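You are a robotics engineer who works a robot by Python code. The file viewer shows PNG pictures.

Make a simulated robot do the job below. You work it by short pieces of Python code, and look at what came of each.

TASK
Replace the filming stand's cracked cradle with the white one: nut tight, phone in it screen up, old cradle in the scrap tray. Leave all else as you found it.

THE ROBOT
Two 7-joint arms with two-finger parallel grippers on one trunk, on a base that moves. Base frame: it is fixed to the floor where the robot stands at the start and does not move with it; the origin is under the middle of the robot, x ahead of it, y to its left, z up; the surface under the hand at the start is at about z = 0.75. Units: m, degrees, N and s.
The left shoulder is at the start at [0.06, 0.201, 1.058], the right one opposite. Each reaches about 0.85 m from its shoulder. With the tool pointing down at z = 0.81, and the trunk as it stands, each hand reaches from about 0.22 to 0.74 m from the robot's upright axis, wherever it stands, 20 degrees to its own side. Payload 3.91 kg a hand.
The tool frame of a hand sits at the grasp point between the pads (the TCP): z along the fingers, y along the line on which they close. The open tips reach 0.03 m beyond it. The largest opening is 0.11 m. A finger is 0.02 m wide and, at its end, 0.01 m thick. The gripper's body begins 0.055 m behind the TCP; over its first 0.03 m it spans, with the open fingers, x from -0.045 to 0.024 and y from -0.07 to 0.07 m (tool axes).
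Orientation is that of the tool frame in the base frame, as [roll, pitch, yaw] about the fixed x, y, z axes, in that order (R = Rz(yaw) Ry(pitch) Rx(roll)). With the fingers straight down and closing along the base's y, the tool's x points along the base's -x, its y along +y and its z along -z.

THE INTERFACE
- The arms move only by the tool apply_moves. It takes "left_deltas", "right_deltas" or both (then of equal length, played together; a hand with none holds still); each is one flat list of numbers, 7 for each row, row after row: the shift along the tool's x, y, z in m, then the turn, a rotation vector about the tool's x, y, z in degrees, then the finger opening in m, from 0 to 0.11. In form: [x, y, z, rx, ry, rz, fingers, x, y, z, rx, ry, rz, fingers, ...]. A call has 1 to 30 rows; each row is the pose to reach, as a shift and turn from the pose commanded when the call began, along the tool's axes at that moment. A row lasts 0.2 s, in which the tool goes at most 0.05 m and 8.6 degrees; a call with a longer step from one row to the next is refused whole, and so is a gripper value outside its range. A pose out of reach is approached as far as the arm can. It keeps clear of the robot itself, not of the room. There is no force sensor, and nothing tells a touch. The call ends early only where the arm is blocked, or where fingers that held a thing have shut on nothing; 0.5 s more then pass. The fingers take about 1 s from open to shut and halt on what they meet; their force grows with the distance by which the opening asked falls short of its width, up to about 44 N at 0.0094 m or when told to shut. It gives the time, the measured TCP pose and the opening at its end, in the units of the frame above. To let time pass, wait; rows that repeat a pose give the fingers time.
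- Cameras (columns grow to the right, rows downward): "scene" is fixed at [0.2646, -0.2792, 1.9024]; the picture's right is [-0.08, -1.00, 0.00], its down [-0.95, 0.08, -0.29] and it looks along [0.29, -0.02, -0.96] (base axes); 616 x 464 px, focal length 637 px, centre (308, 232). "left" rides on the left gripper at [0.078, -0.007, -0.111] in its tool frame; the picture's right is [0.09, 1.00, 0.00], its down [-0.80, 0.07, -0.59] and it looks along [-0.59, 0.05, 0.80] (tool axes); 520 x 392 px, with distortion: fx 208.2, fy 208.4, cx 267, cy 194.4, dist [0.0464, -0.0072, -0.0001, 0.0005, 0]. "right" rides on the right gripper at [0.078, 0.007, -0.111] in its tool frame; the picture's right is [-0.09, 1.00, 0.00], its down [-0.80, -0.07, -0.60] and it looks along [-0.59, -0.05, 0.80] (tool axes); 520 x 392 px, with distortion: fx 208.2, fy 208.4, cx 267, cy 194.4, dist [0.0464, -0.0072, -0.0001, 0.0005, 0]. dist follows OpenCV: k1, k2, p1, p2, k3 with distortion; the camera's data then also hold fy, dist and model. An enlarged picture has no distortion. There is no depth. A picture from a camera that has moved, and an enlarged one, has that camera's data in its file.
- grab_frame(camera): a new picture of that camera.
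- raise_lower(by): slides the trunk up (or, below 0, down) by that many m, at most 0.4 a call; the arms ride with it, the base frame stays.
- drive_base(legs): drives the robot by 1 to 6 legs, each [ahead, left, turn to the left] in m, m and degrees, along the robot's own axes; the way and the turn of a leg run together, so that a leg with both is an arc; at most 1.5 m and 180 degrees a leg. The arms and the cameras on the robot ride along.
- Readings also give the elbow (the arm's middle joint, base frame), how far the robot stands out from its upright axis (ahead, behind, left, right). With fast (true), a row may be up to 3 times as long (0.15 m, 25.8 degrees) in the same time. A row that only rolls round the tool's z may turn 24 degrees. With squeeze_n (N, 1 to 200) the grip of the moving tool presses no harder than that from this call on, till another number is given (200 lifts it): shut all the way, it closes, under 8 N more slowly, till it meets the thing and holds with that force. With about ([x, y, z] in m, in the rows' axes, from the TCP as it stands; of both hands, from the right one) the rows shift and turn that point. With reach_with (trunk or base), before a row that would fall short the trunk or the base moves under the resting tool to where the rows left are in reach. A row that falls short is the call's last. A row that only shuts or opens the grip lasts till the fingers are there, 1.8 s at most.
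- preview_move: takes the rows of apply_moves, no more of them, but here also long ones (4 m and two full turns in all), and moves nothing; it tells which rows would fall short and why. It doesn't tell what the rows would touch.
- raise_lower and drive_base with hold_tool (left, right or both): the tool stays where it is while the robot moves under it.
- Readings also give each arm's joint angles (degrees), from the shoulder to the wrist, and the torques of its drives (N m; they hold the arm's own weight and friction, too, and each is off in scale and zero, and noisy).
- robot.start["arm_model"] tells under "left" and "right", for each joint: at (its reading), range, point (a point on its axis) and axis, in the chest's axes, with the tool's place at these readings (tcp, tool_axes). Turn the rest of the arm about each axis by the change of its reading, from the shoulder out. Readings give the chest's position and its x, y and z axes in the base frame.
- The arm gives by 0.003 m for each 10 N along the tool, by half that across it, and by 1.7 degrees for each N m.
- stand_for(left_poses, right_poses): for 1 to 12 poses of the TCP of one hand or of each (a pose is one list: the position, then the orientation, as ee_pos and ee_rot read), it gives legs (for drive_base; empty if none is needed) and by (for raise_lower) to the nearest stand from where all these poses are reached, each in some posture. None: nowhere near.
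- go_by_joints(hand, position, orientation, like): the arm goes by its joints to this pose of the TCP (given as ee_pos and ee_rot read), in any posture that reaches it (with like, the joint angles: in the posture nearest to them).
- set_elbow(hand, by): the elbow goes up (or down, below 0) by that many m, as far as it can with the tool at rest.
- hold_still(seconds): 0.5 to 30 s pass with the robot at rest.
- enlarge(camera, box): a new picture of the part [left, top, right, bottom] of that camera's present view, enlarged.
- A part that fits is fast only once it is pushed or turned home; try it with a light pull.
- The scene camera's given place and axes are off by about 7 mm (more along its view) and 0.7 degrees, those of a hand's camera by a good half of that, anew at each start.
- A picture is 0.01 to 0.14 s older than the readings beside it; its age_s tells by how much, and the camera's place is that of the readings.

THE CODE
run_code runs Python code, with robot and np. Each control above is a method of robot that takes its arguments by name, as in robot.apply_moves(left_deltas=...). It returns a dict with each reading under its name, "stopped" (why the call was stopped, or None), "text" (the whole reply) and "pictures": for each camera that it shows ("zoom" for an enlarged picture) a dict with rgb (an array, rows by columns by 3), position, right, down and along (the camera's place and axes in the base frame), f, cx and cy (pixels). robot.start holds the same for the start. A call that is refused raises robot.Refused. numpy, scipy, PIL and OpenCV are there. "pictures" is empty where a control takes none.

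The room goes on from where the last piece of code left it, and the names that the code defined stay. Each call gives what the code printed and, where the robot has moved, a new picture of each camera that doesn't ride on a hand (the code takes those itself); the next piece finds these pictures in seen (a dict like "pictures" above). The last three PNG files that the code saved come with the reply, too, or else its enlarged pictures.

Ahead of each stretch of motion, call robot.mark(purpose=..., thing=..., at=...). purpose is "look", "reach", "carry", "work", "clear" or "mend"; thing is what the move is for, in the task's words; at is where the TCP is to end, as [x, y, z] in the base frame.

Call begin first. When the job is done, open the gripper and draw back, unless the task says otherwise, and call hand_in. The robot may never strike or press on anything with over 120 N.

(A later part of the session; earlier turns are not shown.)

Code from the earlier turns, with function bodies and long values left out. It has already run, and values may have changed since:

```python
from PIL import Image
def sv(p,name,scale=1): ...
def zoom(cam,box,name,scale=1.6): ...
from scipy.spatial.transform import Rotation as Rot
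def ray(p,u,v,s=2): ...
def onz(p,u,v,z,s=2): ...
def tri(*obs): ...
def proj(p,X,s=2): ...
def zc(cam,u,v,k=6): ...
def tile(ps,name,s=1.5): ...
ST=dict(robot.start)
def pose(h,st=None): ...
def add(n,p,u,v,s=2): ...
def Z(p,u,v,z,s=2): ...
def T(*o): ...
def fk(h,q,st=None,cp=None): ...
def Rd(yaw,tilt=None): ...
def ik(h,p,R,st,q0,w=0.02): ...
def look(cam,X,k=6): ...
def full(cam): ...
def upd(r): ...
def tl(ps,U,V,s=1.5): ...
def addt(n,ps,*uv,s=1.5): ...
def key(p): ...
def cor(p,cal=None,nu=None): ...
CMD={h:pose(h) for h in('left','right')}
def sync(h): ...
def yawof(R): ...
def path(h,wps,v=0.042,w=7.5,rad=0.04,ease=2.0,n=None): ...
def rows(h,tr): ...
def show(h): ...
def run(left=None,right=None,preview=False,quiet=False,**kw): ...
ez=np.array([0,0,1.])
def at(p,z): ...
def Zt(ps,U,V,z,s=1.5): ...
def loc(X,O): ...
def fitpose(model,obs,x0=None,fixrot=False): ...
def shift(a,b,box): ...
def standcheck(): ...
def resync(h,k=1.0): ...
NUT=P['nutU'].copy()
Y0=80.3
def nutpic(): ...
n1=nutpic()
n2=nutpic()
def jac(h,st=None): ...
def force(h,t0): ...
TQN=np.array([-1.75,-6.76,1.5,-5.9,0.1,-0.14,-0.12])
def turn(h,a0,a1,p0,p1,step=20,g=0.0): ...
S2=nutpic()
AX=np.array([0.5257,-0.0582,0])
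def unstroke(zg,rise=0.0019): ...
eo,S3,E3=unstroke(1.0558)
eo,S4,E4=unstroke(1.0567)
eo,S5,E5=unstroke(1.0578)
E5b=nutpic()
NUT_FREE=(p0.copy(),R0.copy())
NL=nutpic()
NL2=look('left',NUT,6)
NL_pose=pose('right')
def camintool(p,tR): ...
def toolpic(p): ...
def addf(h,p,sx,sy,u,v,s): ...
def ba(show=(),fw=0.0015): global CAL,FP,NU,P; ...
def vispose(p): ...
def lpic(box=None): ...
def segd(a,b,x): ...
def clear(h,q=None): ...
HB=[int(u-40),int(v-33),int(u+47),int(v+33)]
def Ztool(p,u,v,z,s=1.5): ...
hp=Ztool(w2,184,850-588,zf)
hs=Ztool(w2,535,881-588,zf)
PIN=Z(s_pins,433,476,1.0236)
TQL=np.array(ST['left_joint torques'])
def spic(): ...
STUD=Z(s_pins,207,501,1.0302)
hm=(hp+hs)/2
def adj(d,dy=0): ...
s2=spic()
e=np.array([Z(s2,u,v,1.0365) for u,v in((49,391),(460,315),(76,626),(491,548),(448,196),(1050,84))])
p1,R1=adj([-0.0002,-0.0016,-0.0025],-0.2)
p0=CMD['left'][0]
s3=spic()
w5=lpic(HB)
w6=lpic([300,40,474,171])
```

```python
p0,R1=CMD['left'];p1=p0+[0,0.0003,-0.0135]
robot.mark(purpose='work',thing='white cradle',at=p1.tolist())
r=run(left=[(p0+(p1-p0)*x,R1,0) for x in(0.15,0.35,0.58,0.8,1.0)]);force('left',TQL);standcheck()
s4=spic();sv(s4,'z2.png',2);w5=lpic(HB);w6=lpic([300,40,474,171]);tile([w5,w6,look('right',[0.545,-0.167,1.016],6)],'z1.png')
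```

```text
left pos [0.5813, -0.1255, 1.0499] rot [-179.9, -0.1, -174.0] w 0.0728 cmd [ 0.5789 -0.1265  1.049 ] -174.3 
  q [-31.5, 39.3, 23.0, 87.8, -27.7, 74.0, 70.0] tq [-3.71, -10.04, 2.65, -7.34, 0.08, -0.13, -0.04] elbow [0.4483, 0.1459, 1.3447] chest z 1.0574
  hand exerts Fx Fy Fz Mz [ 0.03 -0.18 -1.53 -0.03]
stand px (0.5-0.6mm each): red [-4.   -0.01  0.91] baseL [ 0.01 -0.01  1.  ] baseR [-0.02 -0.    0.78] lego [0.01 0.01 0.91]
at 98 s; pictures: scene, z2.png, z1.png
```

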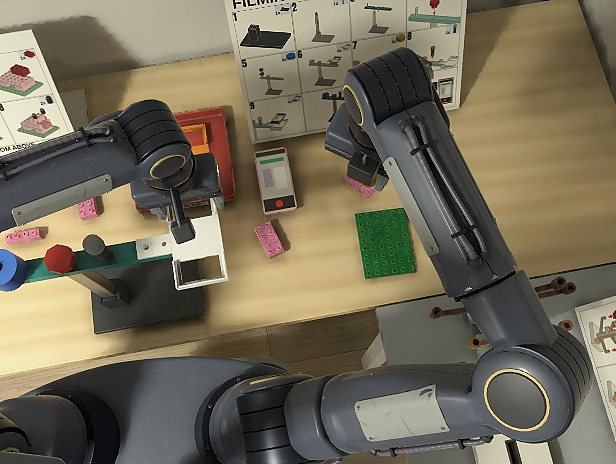

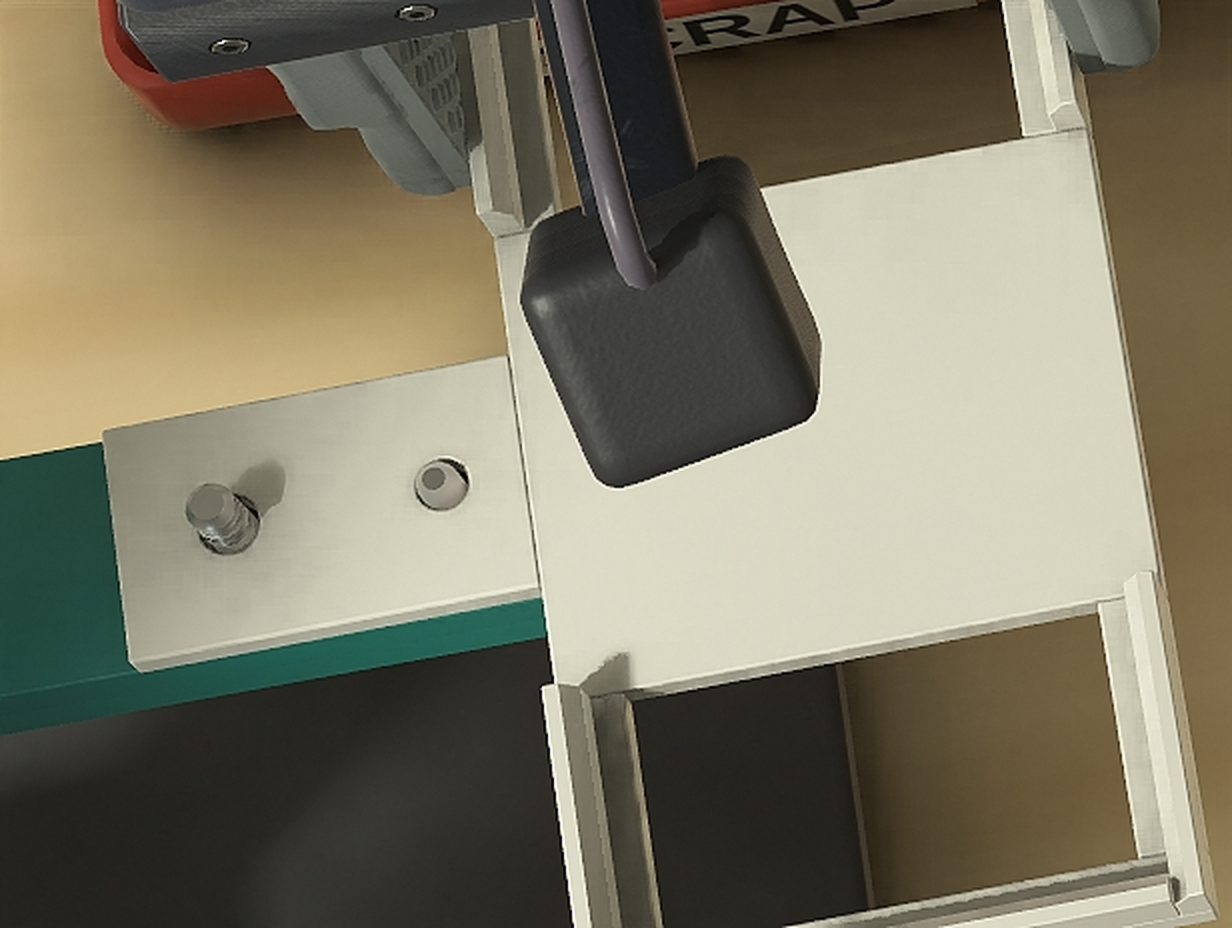

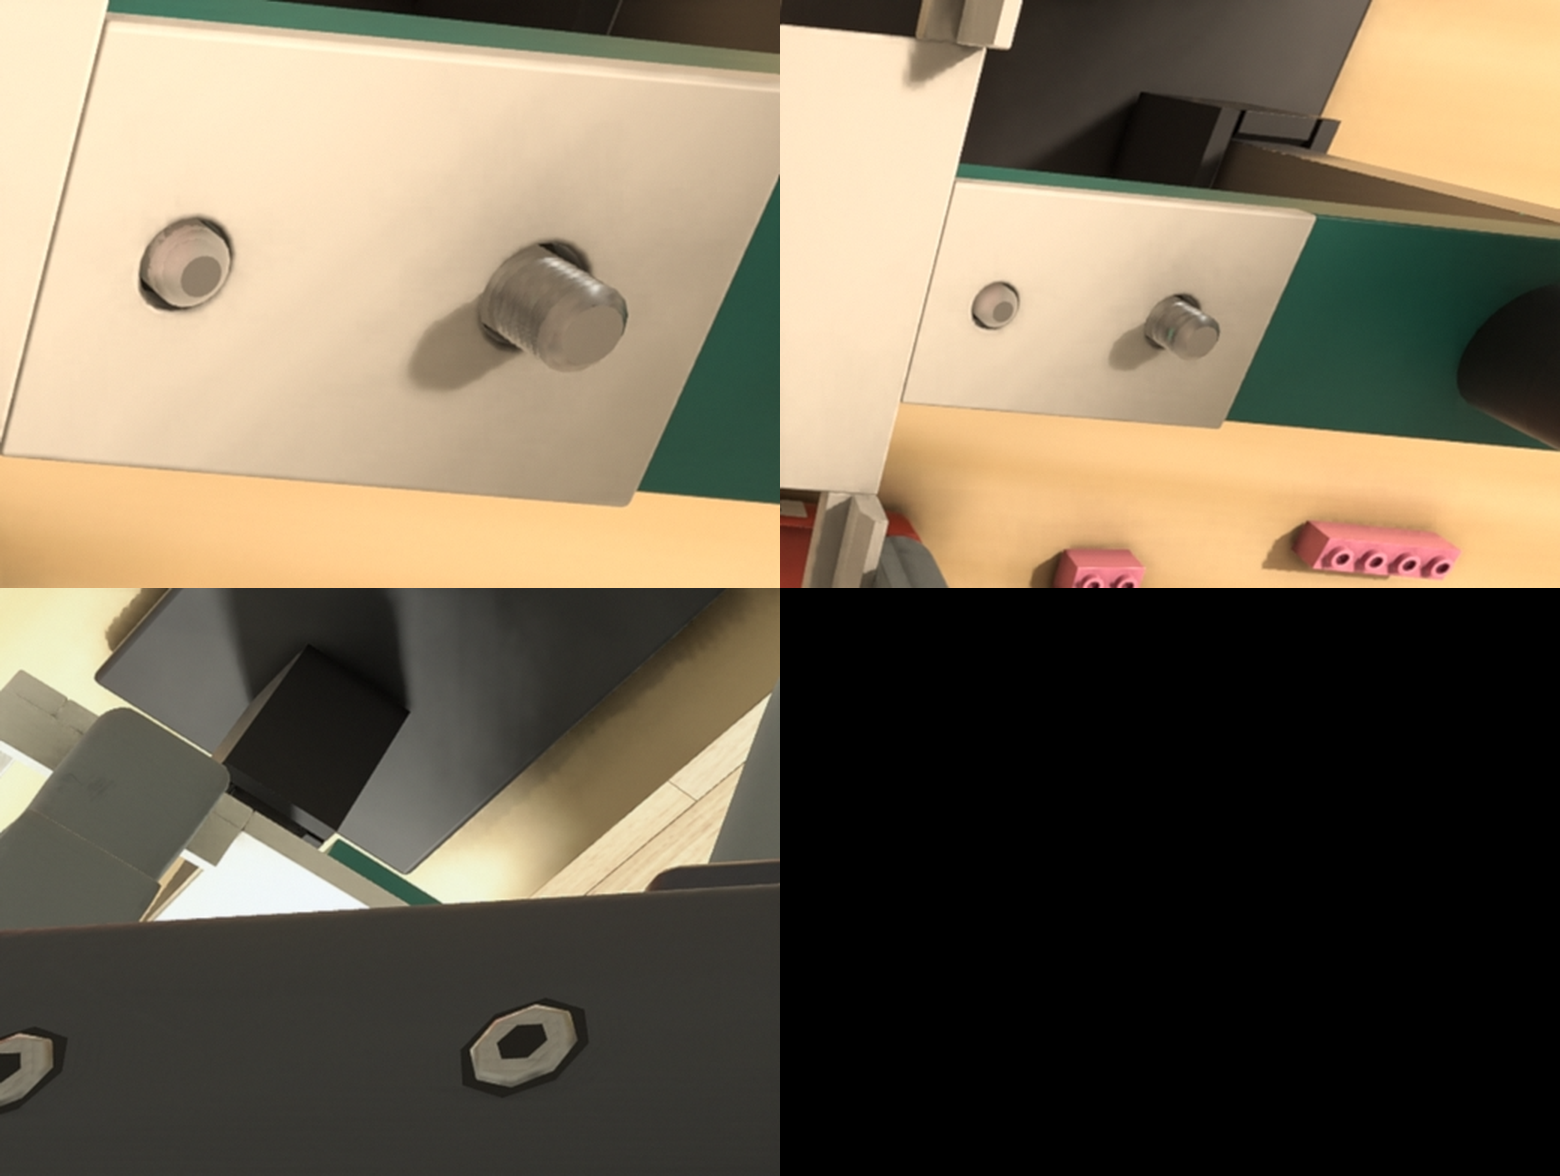

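```python
p0,R0=CMD['left'];LS=np.array([0.4574,0.173,1.2])
robot.mark(purpose='clear',thing='white cradle',at=LS.tolist())
r=run(left=[(p0,R0,0.09)]);s5=spic()
tl_=path('left',[(at(p0,1.15),None,None),(LS,None,0.09)],rad=0.045,v=0.042,ease=2.5)
resync('right',0.5)
pN=NUT_FREE[0]+0.02*ez
tr=path('right',[(at(pN,1.14),Rd(Y0+322),None),(pN,Rd(Y0+330),None)],rad=0.035,v=0.04,ease=2.2)
tr=[(CMD['right'][0],CMD['right'][1],0.0)]*4+tr
print(len(tr),len(tl_),[round(float(np.linalg.norm(a[0]-tl_[min(i,len(tl_)-1)][0])),2) for i,a in enumerate(tr)])
run(tl_,tr,preview=True);sv(s5,'z2.png',1.5)
```

```text
left pos [0.5804, -0.125, 1.0503] rot [-179.9, -0.1, -173.9] w 0.0899 cmd [ 0.5789 -0.1265  1.049 ] -174.3 
  q [-31.4, 39.4, 23.0, 87.8, -27.6, 73.9, 70.0] tq [-4.36, -10.72, 2.43, -7.84, -0.05, 0.02, 0.02] elbow [0.4483, 0.1459, 1.3447] chest z 1.0574
17 12 [0.26, 0.26, 0.26, 0.29, 0.32, 0.33, 0.34, 0.34, 0.35, 0.36, 0.36, 0.34, 0.31, 0.28, 0.26, 0.26, 0.27]
17 every row is in reach
at 99 s; pictures: scene, z2.png
```

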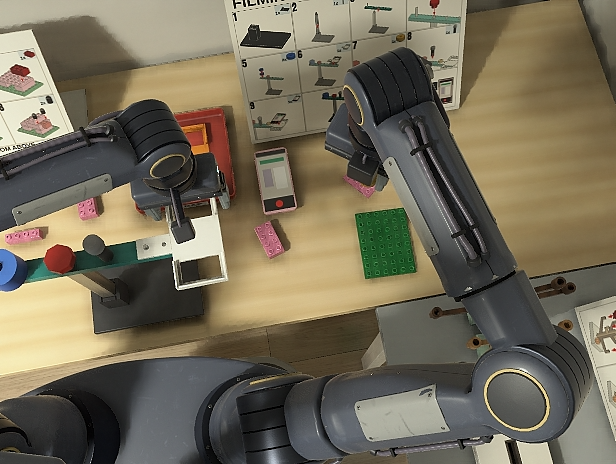

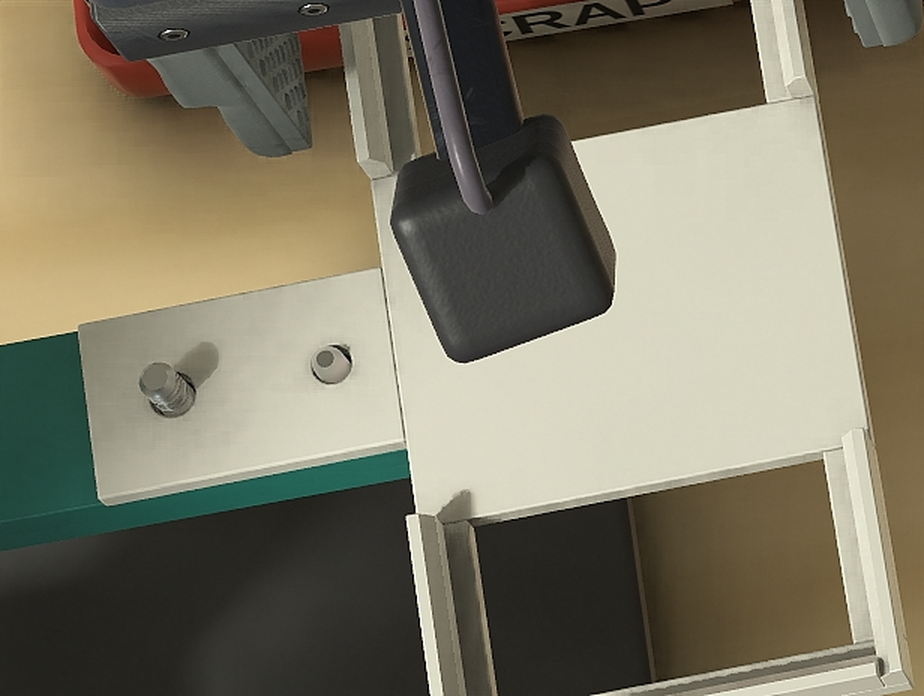

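```python
robot.mark(purpose='carry',thing='nut',at=NUT_FREE[0].tolist())
r=run(tl_,tr);standcheck()
m0=nutpic();tile([NL,m0,NL2,look('left',NUT,6)],'z1.png');print(NL_pose[0])
```

```text
left pos [0.459, 0.1745, 1.1995] rot [-179.9, -0.1, -173.9] w 0.0899 cmd [0.4574 0.173  1.2   ] -174.3 
  q [-11.1, -16.4, 12.9, 105.0, -14.8, 98.9, 28.2] tq [-1.2, -0.7, 1.66, -8.98, 0.08, 0.08, 0.06] elbow [0.1671, 0.2893, 1.3556] chest z 1.0573
right pos [0.5238, -0.0579, 1.0832] rot [-179.7, 0.1, 50.3] w 0.0265 cmd [ 0.5259 -0.0585  1.081 ] 50.3 
  q [11.4, 43.1, 81.7, 106.0, -47.0, 92.6, -146.2] tq [-2.55, -8.75, 3.32, -4.59, 0.04, -0.09, -0.13] elbow [0.4888, -0.3676, 1.2731] chest z 1.0573
stand px (0.5-0.6mm each): red [-4.04 -0.01  0.92] baseL [ 0.01 -0.01  1.  ] baseR [-0.02 -0.04  0.78] lego [ 0. -0.  1.]
[ 0.5249 -0.0563  1.081 ]
at 104 s; pictures: scene, z1.png
```

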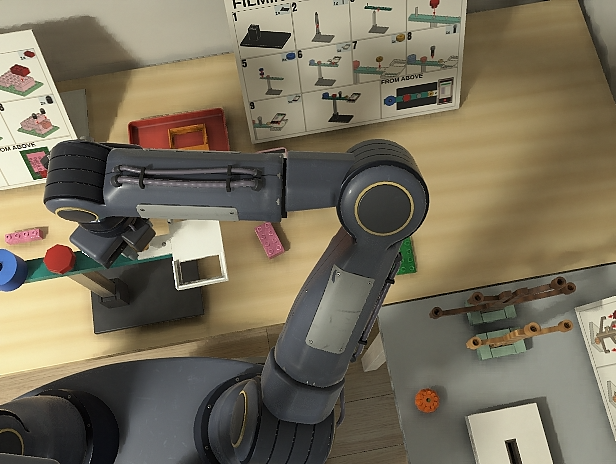

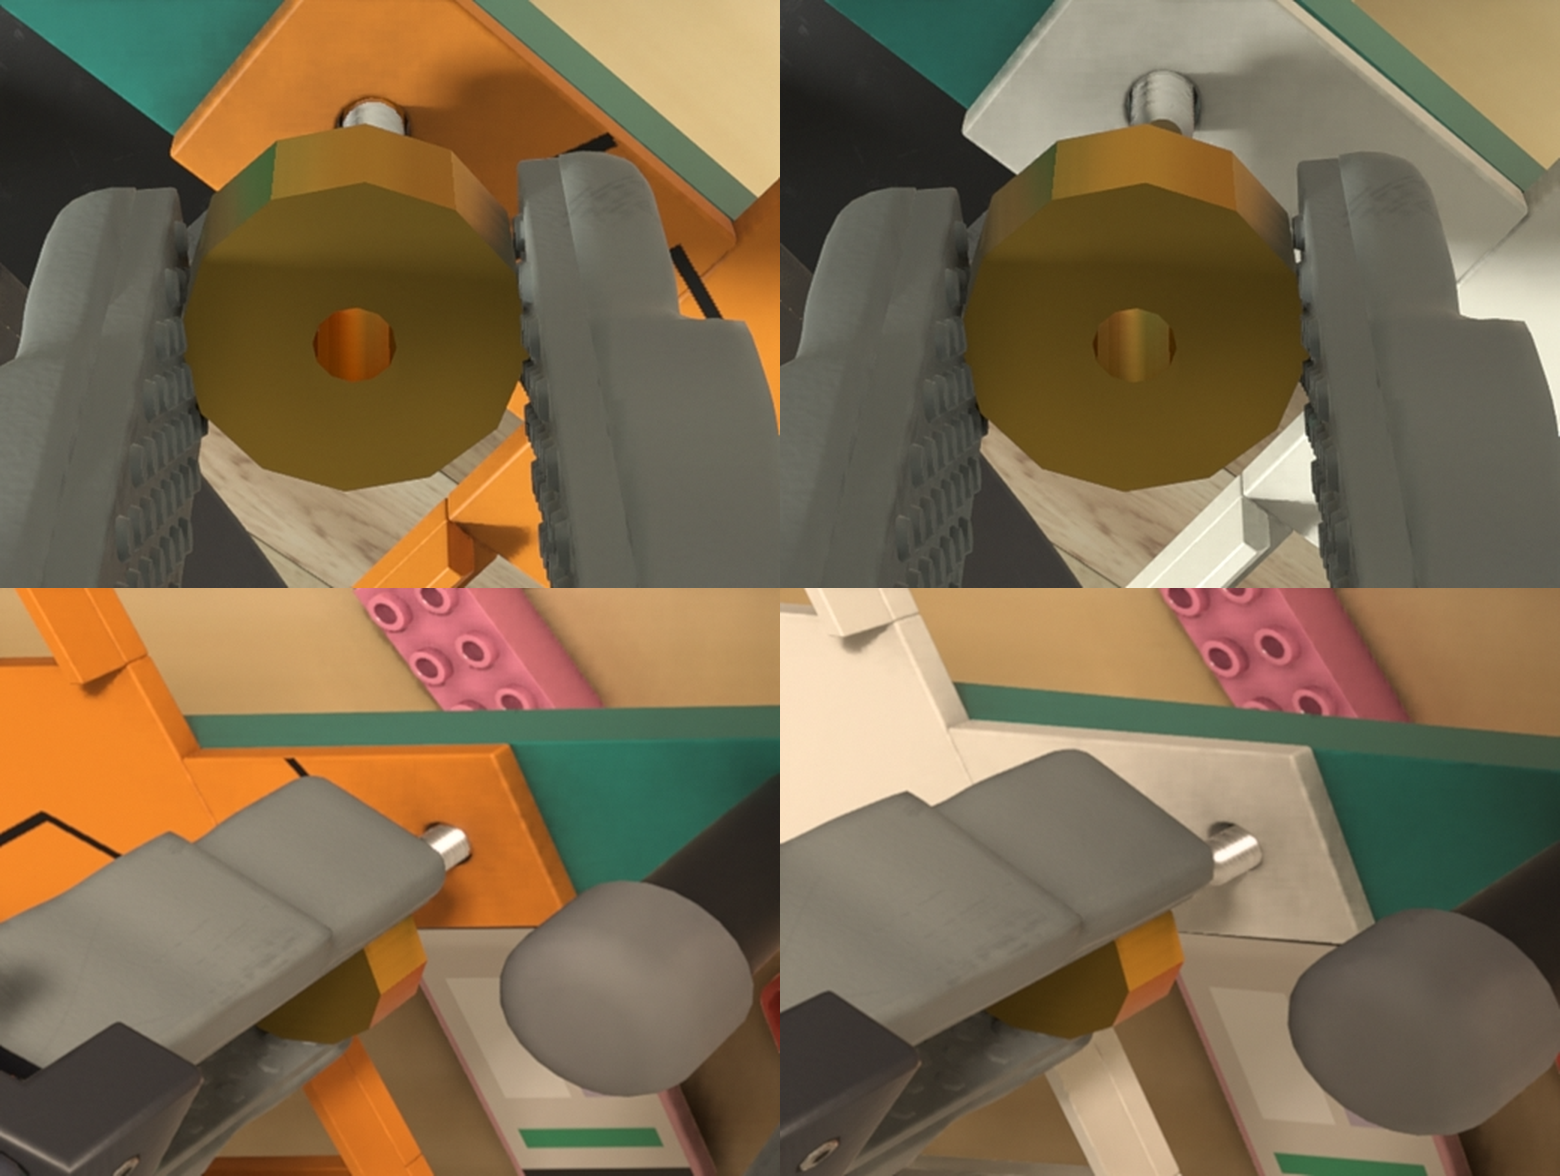

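```python
mL=look('left',NUT,6)
nz=0.0172;na=Ztool(m0,355,344,nz);print('nut axis',na,[np.linalg.norm(Ztool(m0,u,v,nz)-na) for u,v in((364,183),(272,197),(454,207),(349,491),(263,469),(437,477))])
for z in(0.059,0.0602,0.0615): print('NL',Ztool(NL,373,127,z),Ztool(NL,172,153,z),Ztool(NL,736,243,z),np.linalg.norm(Ztool(NL,172,153,z)-Ztool(NL,736,243,z)))
for z in(0.0605,0.062): print('m0',Ztool(m0,383,102,z),Ztool(m0,183,130,z),Ztool(m0,747,218,z),np.linalg.norm(Ztool(m0,183,130,z)-Ztool(m0,747,218,z)))
for z in(0.0395,): print('E5b',Ztool(E5b,172,215,z),Ztool(E5b,764,338,z))
# left camera: same nut vertex in both pictures, relative to the hole
for dz in(0,0.001,0.002):
    a=Z(NL2,386,1000-588,1.063,1.5)-Z(NL2,447,843-588,1.0208,1.5);b=Z(mL,1143-780,996-588,1.063+dz,1.5)-Z(mL,1234-780,844-588,1.0208,1.5);print(dz,b-a,Rd(Y0+330).T@(b-a))
```

```text
nut axis [0.0012 0.0001 0.0172] [np.float64(0.013692694188531293), np.float64(0.01396716386402755), np.float64(0.013914181426032152), np.float64(0.01397130571507129), np.float64(0.014048810125664484), np.float64(0.014235402271146922)]
NL [0.0013 0.0014 0.059 ] [ 0.0003 -0.0184  0.059 ] [-0.014   0.0368  0.059 ] 0.056943055376973147
NL [0.0008 0.0014 0.0602] [-0.0002 -0.0186  0.0602] [-0.0146  0.037   0.0602] 0.05734462000968163
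NL [0.0003 0.0013 0.0615] [-0.0008 -0.0188  0.0615] [-0.0153  0.0372  0.0615] 0.05777964836178248
m0 [0.0032 0.0025 0.0605] [ 0.0019 -0.0172  0.0605] [-0.0121  0.038   0.0605] 0.05694423788520942
m0 [0.0025 0.0025 0.062 ] [ 0.0013 -0.0174  0.062 ] [-0.0128  0.0383  0.062 ] 0.05744181790796415
E5b [ 0.0029 -0.0162  0.0395] [-0.0138  0.0363  0.0395]
0 [-0.0006 -0.0013  0.    ] [-0.0014  0.0004  0.    ]
0.001 [-0.0012 -0.0005  0.001 ] [-0.0012 -0.0006 -0.001 ]
0.002 [-0.0018  0.0003  0.002 ] [-0.0009 -0.0016 -0.002 ]
at 104 s; pictures: 315_zoom.png
```

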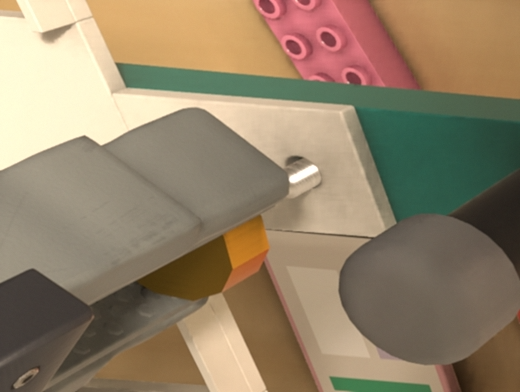

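```python
p0,R0=CMD['right'];p1=p0+[0.0025,-0.0005,-0.0172]
r=run(right=[(p0+(p1-p0)*[a,a,b],R0,0) for a,b in((.4,.25),(.8,.6),(1,.87),(1,1))]);TQR=np.array(ST['right_joint torques'])
NB2=[210,110,340,208]
def nutpic2():
    p=robot.enlarge(camera='right',box=NB2)['pictures']['zoom'];p['cam']='right';return p
m1=nutpic();m1b=nutpic2();mL1=look('left',NUT,6);tile([m1,m1b,E5b,mL1],'z1.png')
```

```text
right pos [0.5252, -0.0591, 1.0659] rot [-179.8, 0.0, 50.2] w 0.0265 cmd [ 0.5284 -0.059   1.0638] 50.3 
  q [11.9, 44.3, 80.3, 107.9, -48.7, 90.5, -145.9] tq [-2.16, -8.49, 3.41, -4.15, -0.03, -0.28, -0.12] elbow [0.4946, -0.3699, 1.2666] chest z 1.0574
at 105 s; pictures: scene, z1.png
```

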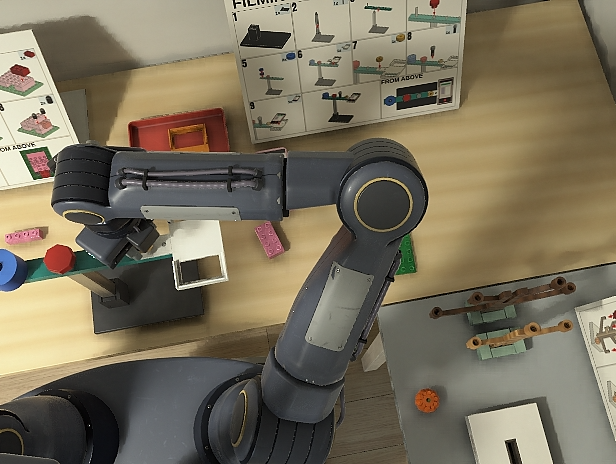

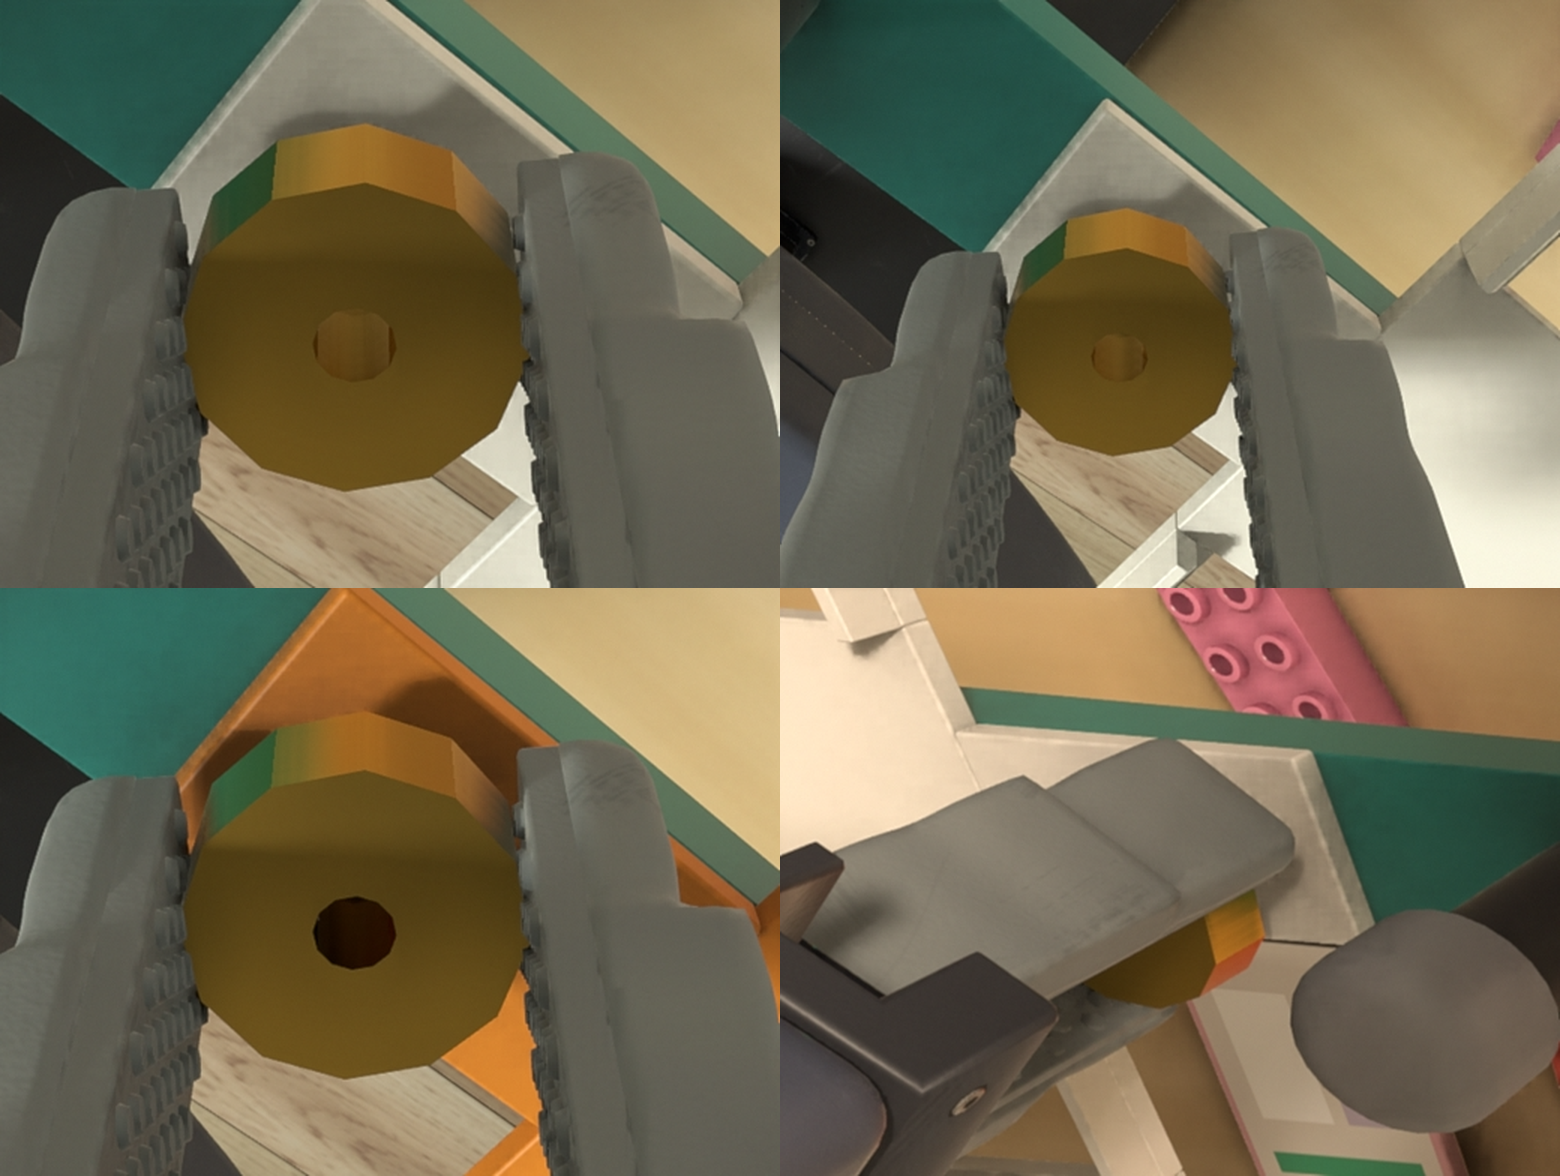

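```python
z0=0.0617
ref={'j1':Ztool(m0,747,218,z0),'we':Ztool(m0,462,496,z0)};st0=Ztool(m0,383,102,z0)
for z in(0.0435,0.0445,0.0455):
    a=Ztool(m1,742,312,z)-ref['j1'];b=Ztool(m1b,1177-780,528,z)-ref['we']
    print(z,'stud-nut',(st0+a-na)[:2],(st0+b-na)[:2])
for dz in(-0.0182,-0.0172,-0.0162):
    a=Z(mL,1143-780,996-588,1.0645,1.5)-Z(mL,1297-780,755-588,1.0208,1.5);b=Z(mL1,1220-780,959-588,1.0645+dz,1.5)-Z(mL1,1299-780,760-588,1.0208,1.5);print(dz,b-a,(st0-na-Rd(Y0+330).T@(b-a))[:2])
```

```text
0.0435 stud-nut [ 0.0009 -0.0009] [ 0.0012 -0.0005]
0.0445 stud-nut [ 0.0004 -0.0007] [ 0.0004 -0.0006]
0.0455 stud-nut [-0.0002 -0.0005] [-0.0003 -0.0006]
-0.0182 [ 0.0023 -0.0025 -0.0182] [ 0.002 -0.001]
-0.0172 [ 0.0017 -0.0018 -0.0172] [ 0.0017 -0.    ]
-0.0162 [ 0.0012 -0.001  -0.0162] [0.0015 0.0009]
at 105 s; pictures: none, as the robot has not moved
```

```python
p0,R0=CMD['right'];p1=p0+[0.0,0.0009,-0.0078]
robot.mark(purpose='work',thing='nut',at=at(AX,1.0545).tolist())
r=run(right=[(p0+(p1-p0)*[a,a,b],R0,0) for a,b in((1,.25),(1,.55),(1,.8),(1,1))]);force('right',TQR);standcheck()
m2=nutpic();tile([m2,E5,E4,look('left',NUT,6)],'z1.png')
```

```text
right pos [0.5257, -0.0586, 1.0582] rot [-179.9, 0.1, 50.2] w 0.0265 cmd [ 0.5284 -0.0581  1.056 ] 50.3 
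  q [11.6, 44.9, 79.4, 108.6, -49.5, 89.6, -145.4] tq [-3.02, -7.23, 2.75, -3.81, 0.06, -1.31, -0.1] elbow [0.4959, -0.3705, 1.2666] chest z 1.0575
  hand exerts Fx Fy Fz Mz [ 0.14  5.   -5.23 -0.02]
stand px (0.5-0.6mm each): red [-4.31 -0.04  0.93] baseL [ 0.01 -0.01  1.  ] baseR [-0.02 -0.04  0.78] lego [ 0. -0.  1.]
at 106 s; pictures: scene, z1.png
```

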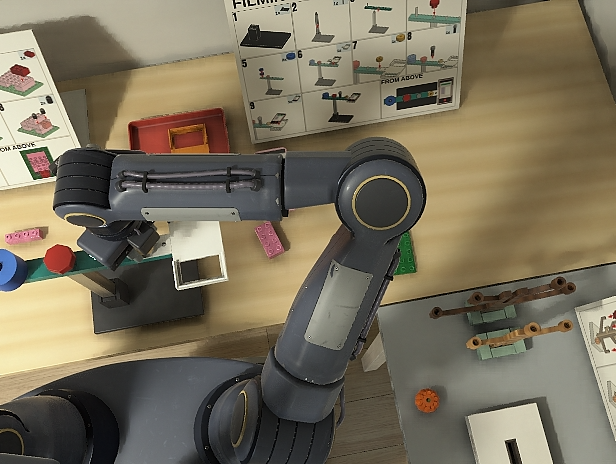

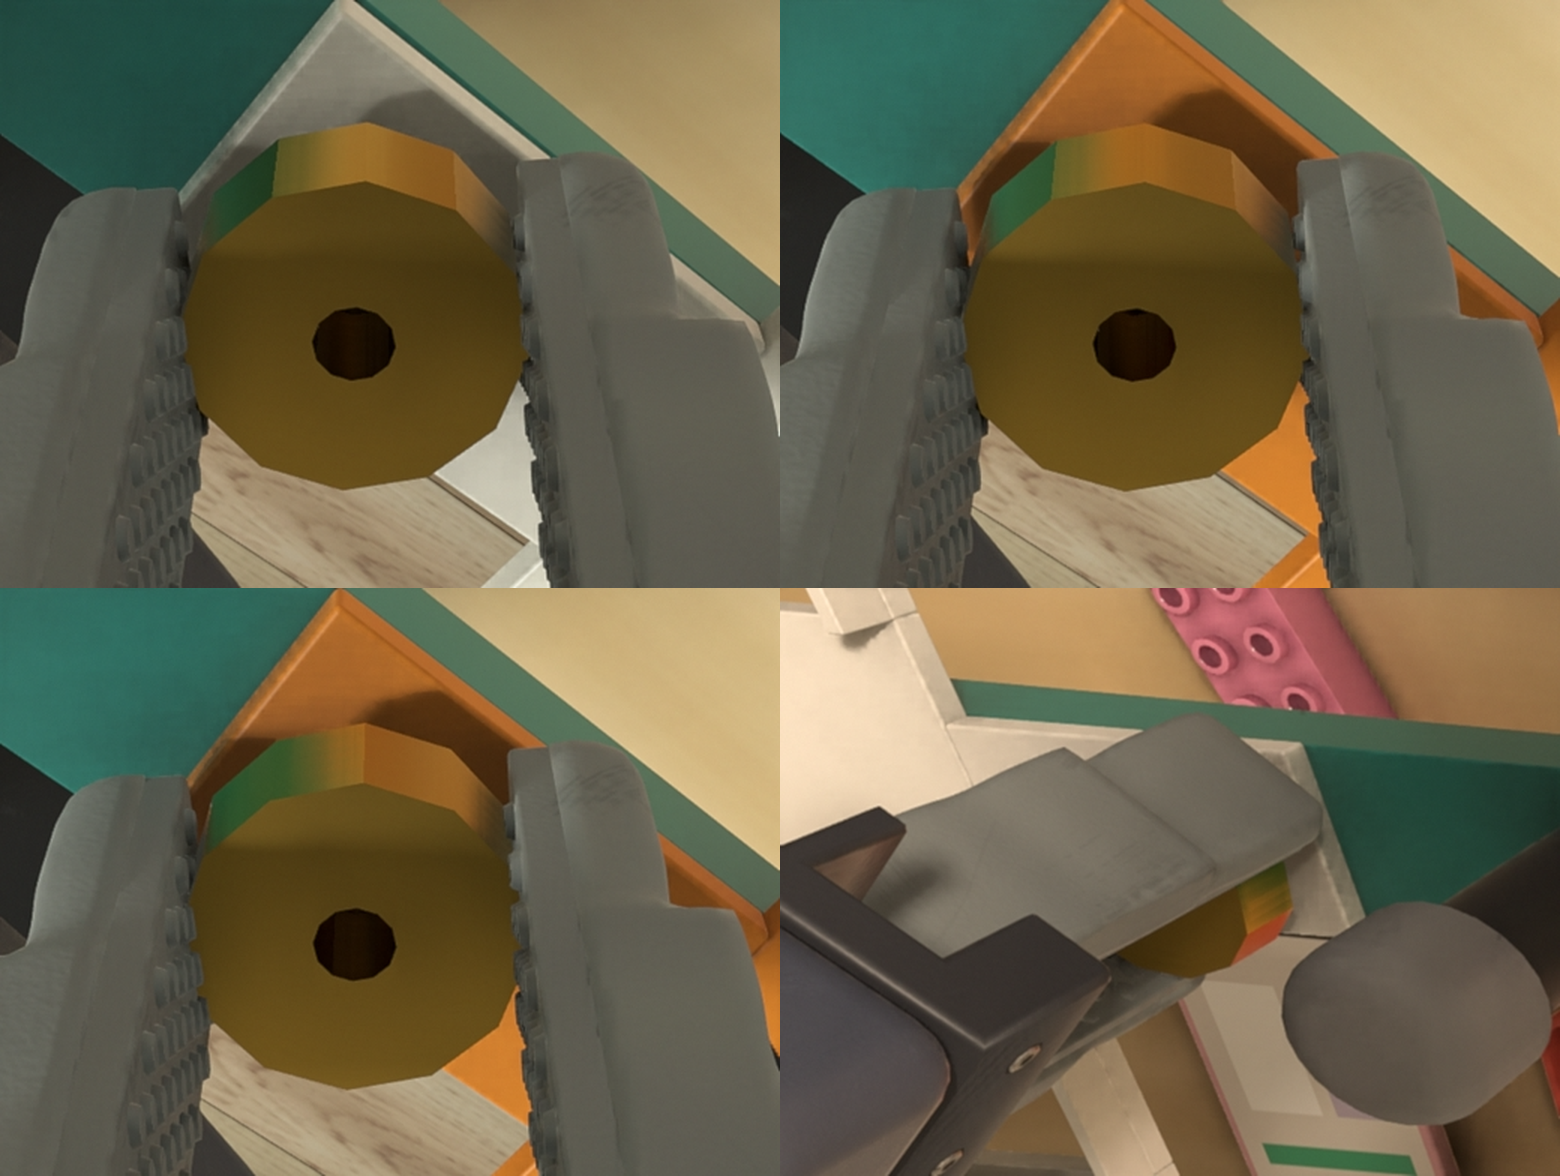

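```python
CMD['right']=(CMD['right'][0]+[-0.0026,0.0002,0.0018],CMD['right'][1])
p0=CMD['right'][0];p1=at(AX+[0.0003,-0.0002,0],p0[2]-0.0011)
r=run(right=turn('right',Y0+330,Y0,p0,p1,step=21));force('right',TQN);standcheck()
T1=nutpic();tile([T1,S5,S4,S3],'z1.png')
```

```text
right pos [0.5259, -0.0596, 1.0573] rot [179.9, 0.0, 80.2] w 0.0265 cmd [ 0.526  -0.0584  1.0567] 80.3 
  q [-31.7, 19.1, 13.6, 108.9, -20.0, 68.4, 154.7] tq [-1.64, -5.72, 1.45, -5.68, 0.3, -0.45, -0.12] elbow [0.3598, -0.2951, 1.3769] chest z 1.0574
  hand exerts Fx Fy Fz Mz [ 0.43  1.65 -2.83 -0.01]
stand px (0.5-0.6mm each): red [-3.85 -0.43  0.85] baseL [ 0.01 -0.    1.  ] baseR [-0.02 -0.04  0.77] lego [ 0. -0.  1.]
at 110 s; pictures: scene, z1.png
```

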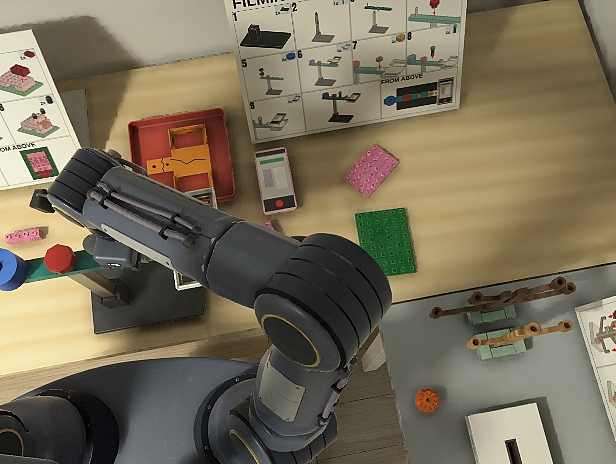

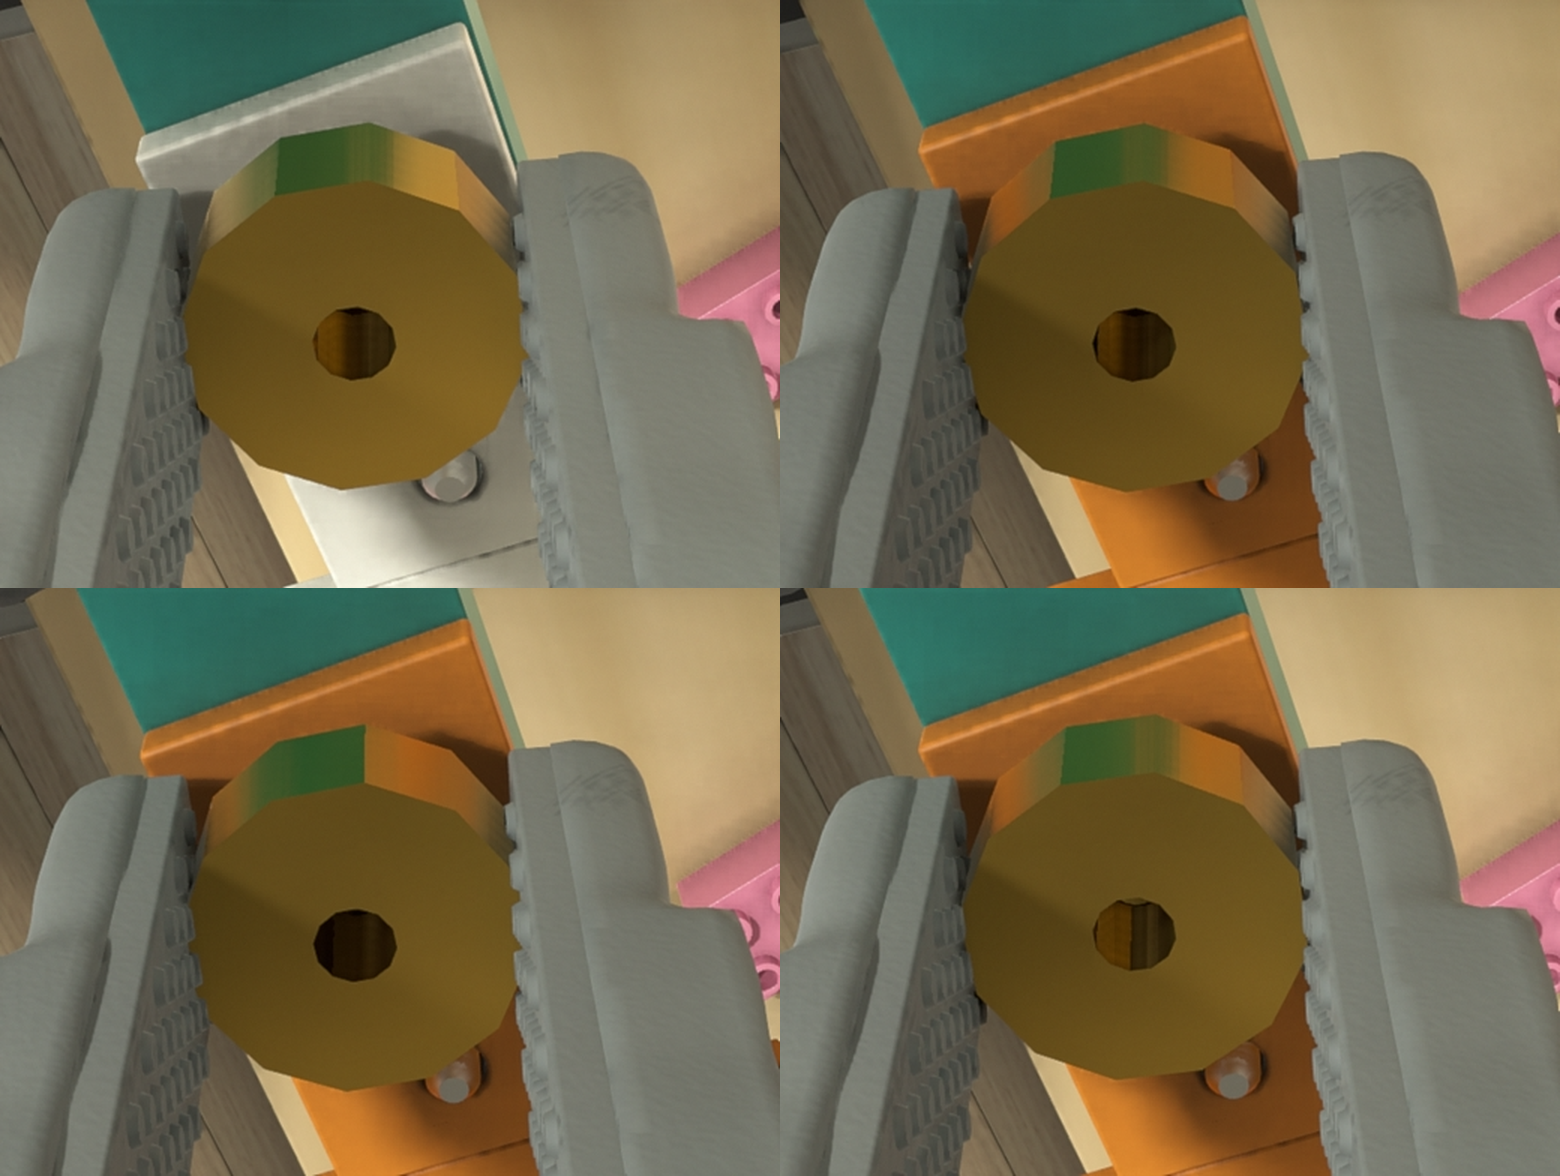

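```python
def rewind(zg,a1=330,a0=0):
    p0=CMD['right'][0]
    run(right=[(p0,Rd(Y0+a0),0.038)],quiet=True);print('open',ST['right_ee_pos'],ST['right_joint torques']);eo=nutpic()
    p1=at(AX+[0.0003,-0.0002,0],zg)
    run(right=turn('right',Y0+a0,Y0+a1,p0,p1,step=23.6,g=0.038),quiet=True);print('back',ST['right_ee_pos'],ST['right_joint torques'])
    e=at(AX,zg)-pose('right')[0];p1=p1+0.6*e*(np.abs(e)>0.0012)
    R=Rd(Y0+a1)
    run(right=[(p1,R,0.034),(p1,R,0.0)] if np.abs(e).max()>0.0012 else [(p1,R,0.0)],quiet=True);s=nutpic();print('shut',ST['right_ee_pos'],ST['right_gripper_width'])
    return eo,s
def onstroke(zg):
    eo,s=rewind(zg);p1=CMD['right'][0]
    r=run(right=turn('right',Y0+330,Y0,p1,at(AX+[0.0002,0.0002,0],p1[2]-0.001),step=22.5));force('right',TQN)
    en=nutpic();standcheck();return r,en
r,T2=onstroke(1.057)
if not r['stopped'] and abs(ST['right_joint torques'][6]+0.12)<0.15: r,T3=onstroke(1.0565)
tile([T2,T3,S3,S2],'z1.png')
```

```text
open [0.526, -0.0571, 1.0548] [-1.5, -6.62, 1.35, -5.87, 0.03, -0.12, -0.14]
back [0.5269, -0.0598, 1.0567] [-2.44, -8.83, 3.26, -4.11, 0.03, -0.22, -0.1]
shut [0.5248, -0.0583, 1.0565] 0.0249
right pos [0.5273, -0.0589, 1.0551] rot [180.0, 0.3, 80.4] w 0.0249 cmd [ 0.5259 -0.058   1.056 ] 80.3 
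  q [-31.9, 19.3, 13.3, 108.9, -20.0, 68.4, 154.7] tq [-2.03, -6.97, 1.49, -6.29, 0.4, -0.67, -0.14] elbow [0.3583, -0.2924, 1.3772] chest z 1.0559
  hand exerts Fx Fy Fz Mz [ 0.53  2.16 -0.23 -0.01]
stand px (0.5-0.6mm each): red [-3.96  0.09  0.95] baseL [-0.01  0.    1.  ] baseR [-0.02 -0.04  0.77] lego [ 0. -0.  1.]
open [0.5269, -0.0573, 1.0555] [-1.24, -6.73, 1.34, -5.53, 0.14, -0.27, -0.17]
back [0.5271, -0.0585, 1.0551] [-2.42, -8.57, 3.24, -4.55, 0.06, -0.07, -0.11]
shut [0.5256, -0.0588, 1.0567] 0.0264
right pos [0.527, -0.0593, 1.056] rot [180.0, 0.0, 80.1] w 0.0266 cmd [ 0.5259 -0.058   1.0563] 80.3 
  q [-31.8, 19.2, 13.3, 109.1, -20.0, 68.0, 154.9] tq [-1.88, -6.02, 1.63, -5.77, 0.3, -0.52, -0.11] elbow [0.359, -0.2971, 1.3756] chest z 1.0566
  hand exerts Fx Fy Fz Mz [ 0.37  1.94 -2.18 -0.02]
stand px (0.5-0.6mm each): red [-4.54  0.02  0.92] baseL [-0.01  0.    1.  ] baseR [-0.02 -0.03  0.78] lego [ 0. -0.  1.]
at 127 s; pictures: scene, z1.png
```

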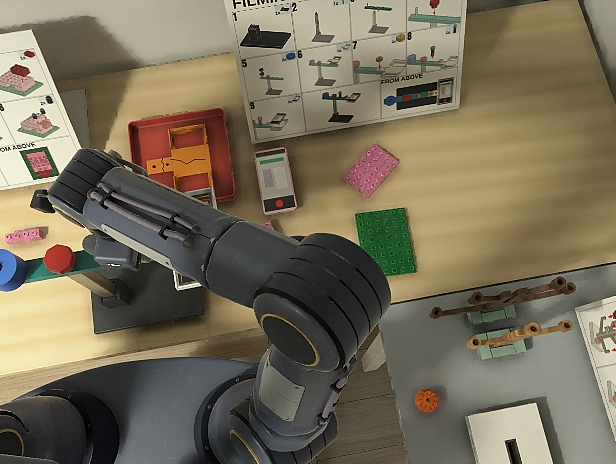

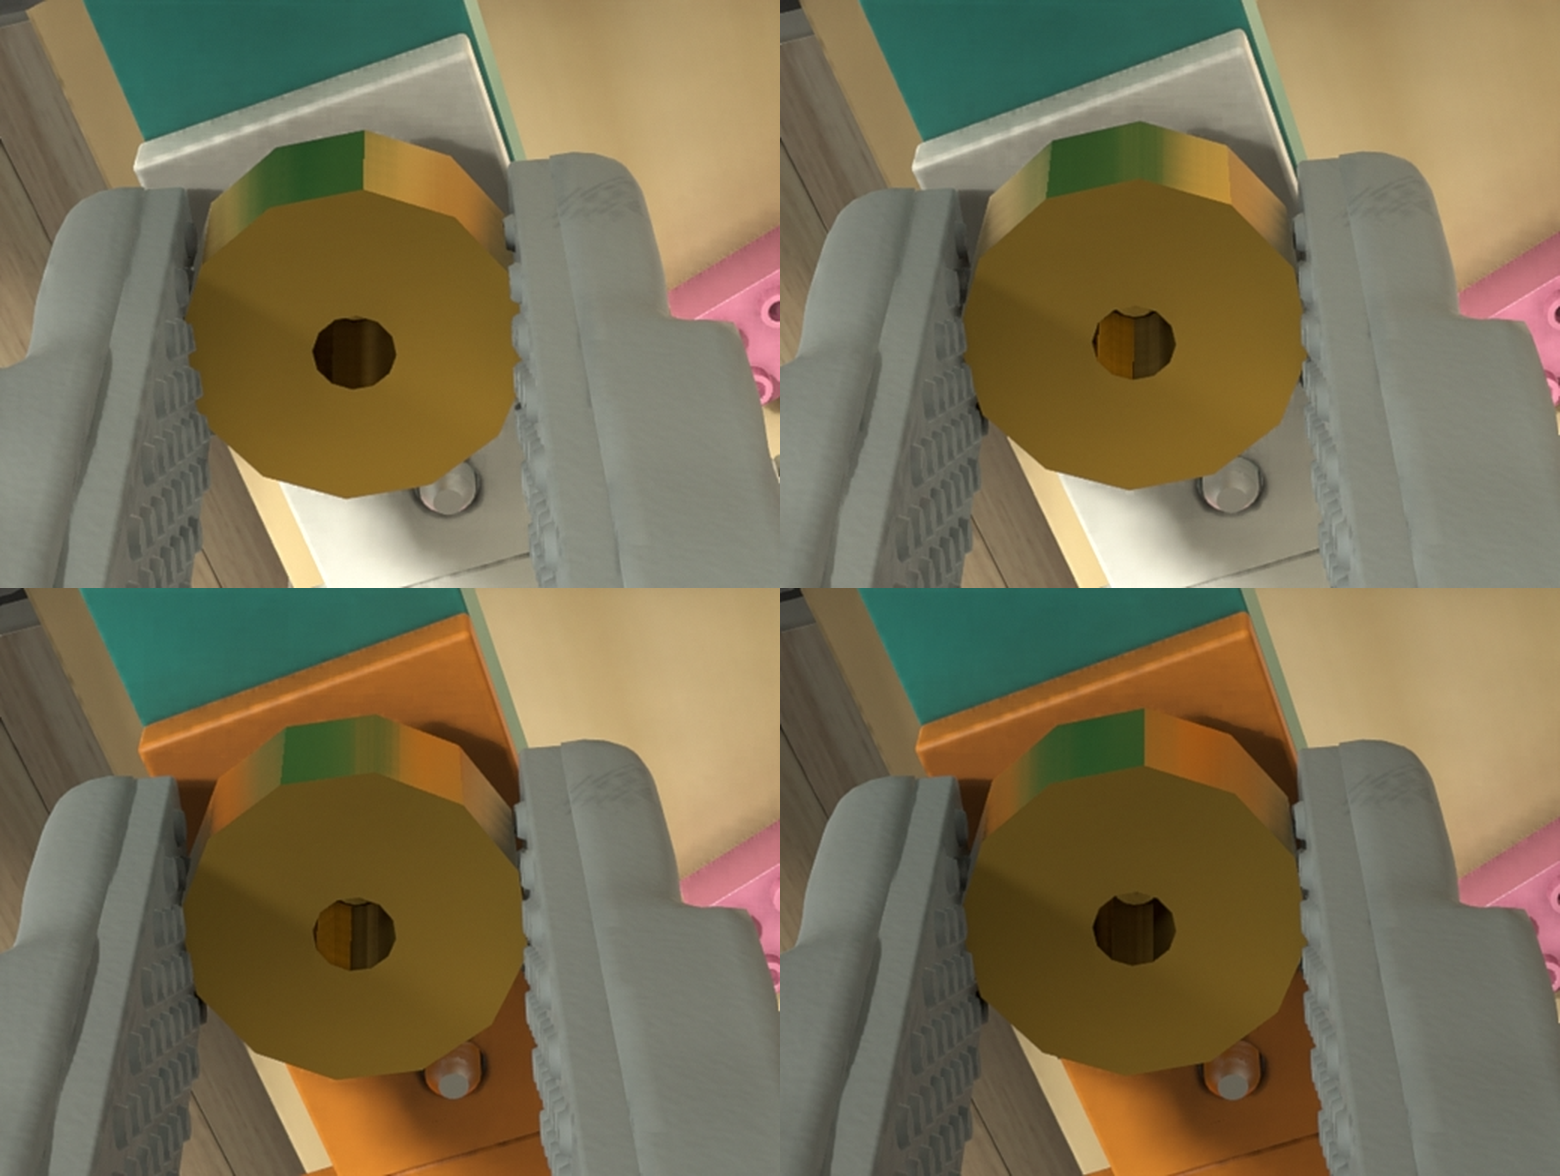

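```python
r,T4=onstroke(1.0562)
def crop(p,box,s=6): return Image.fromarray(np.uint8(p['rgb'])).crop(box).resize(((box[2]-box[0])*s,(box[3]-box[1])*s),Image.BICUBIC)
def strip(ps,name,box=(196,190,276,270),s=5):
    ims=[crop(p,box,s) for p in ps];o=Image.new('RGB',(sum(i.width for i in ims),ims[0].height))
    for n,i in enumerate(ims): o.paste(i,(n*i.width,0))
    o.point(lambda v:min(255,int(v*1.8))).save(name)
tile([T4,n1],'z1.png');strip([S2,T4,n1,n2],'z2.png')
```

```text
open [0.5269, -0.0573, 1.0554] [-1.36, -6.41, 1.25, -5.9, 0.02, -0.1, -0.15]
back [0.5269, -0.0585, 1.0539] [-2.26, -8.38, 3.57, -3.98, -0.04, -0.2, -0.14]
shut [0.5266, -0.0589, 1.0569] 0.0267
right pos [0.526, -0.0579, 1.0559] rot [179.9, -0.2, 80.3] w 0.0267 cmd [ 0.5259 -0.058   1.0566] 80.3 
  q [-32.9, 18.9, 12.1, 109.3, -19.6, 67.6, 154.5] tq [-1.87, -6.7, 1.71, -6.52, 0.35, -0.55, -0.09] elbow [0.3554, -0.2938, 1.378] chest z 1.0578
  hand exerts Fx Fy Fz Mz [ 0.56  1.99  0.02 -0.05]
stand px (0.5-0.6mm each): red [-4.72  0.32  0.87] baseL [-0.01  0.    1.  ] baseR [-0.02 -0.02  0.78] lego [ 0. -0.  1.]
at 136 s; pictures: scene, z1.png, z2.png
```

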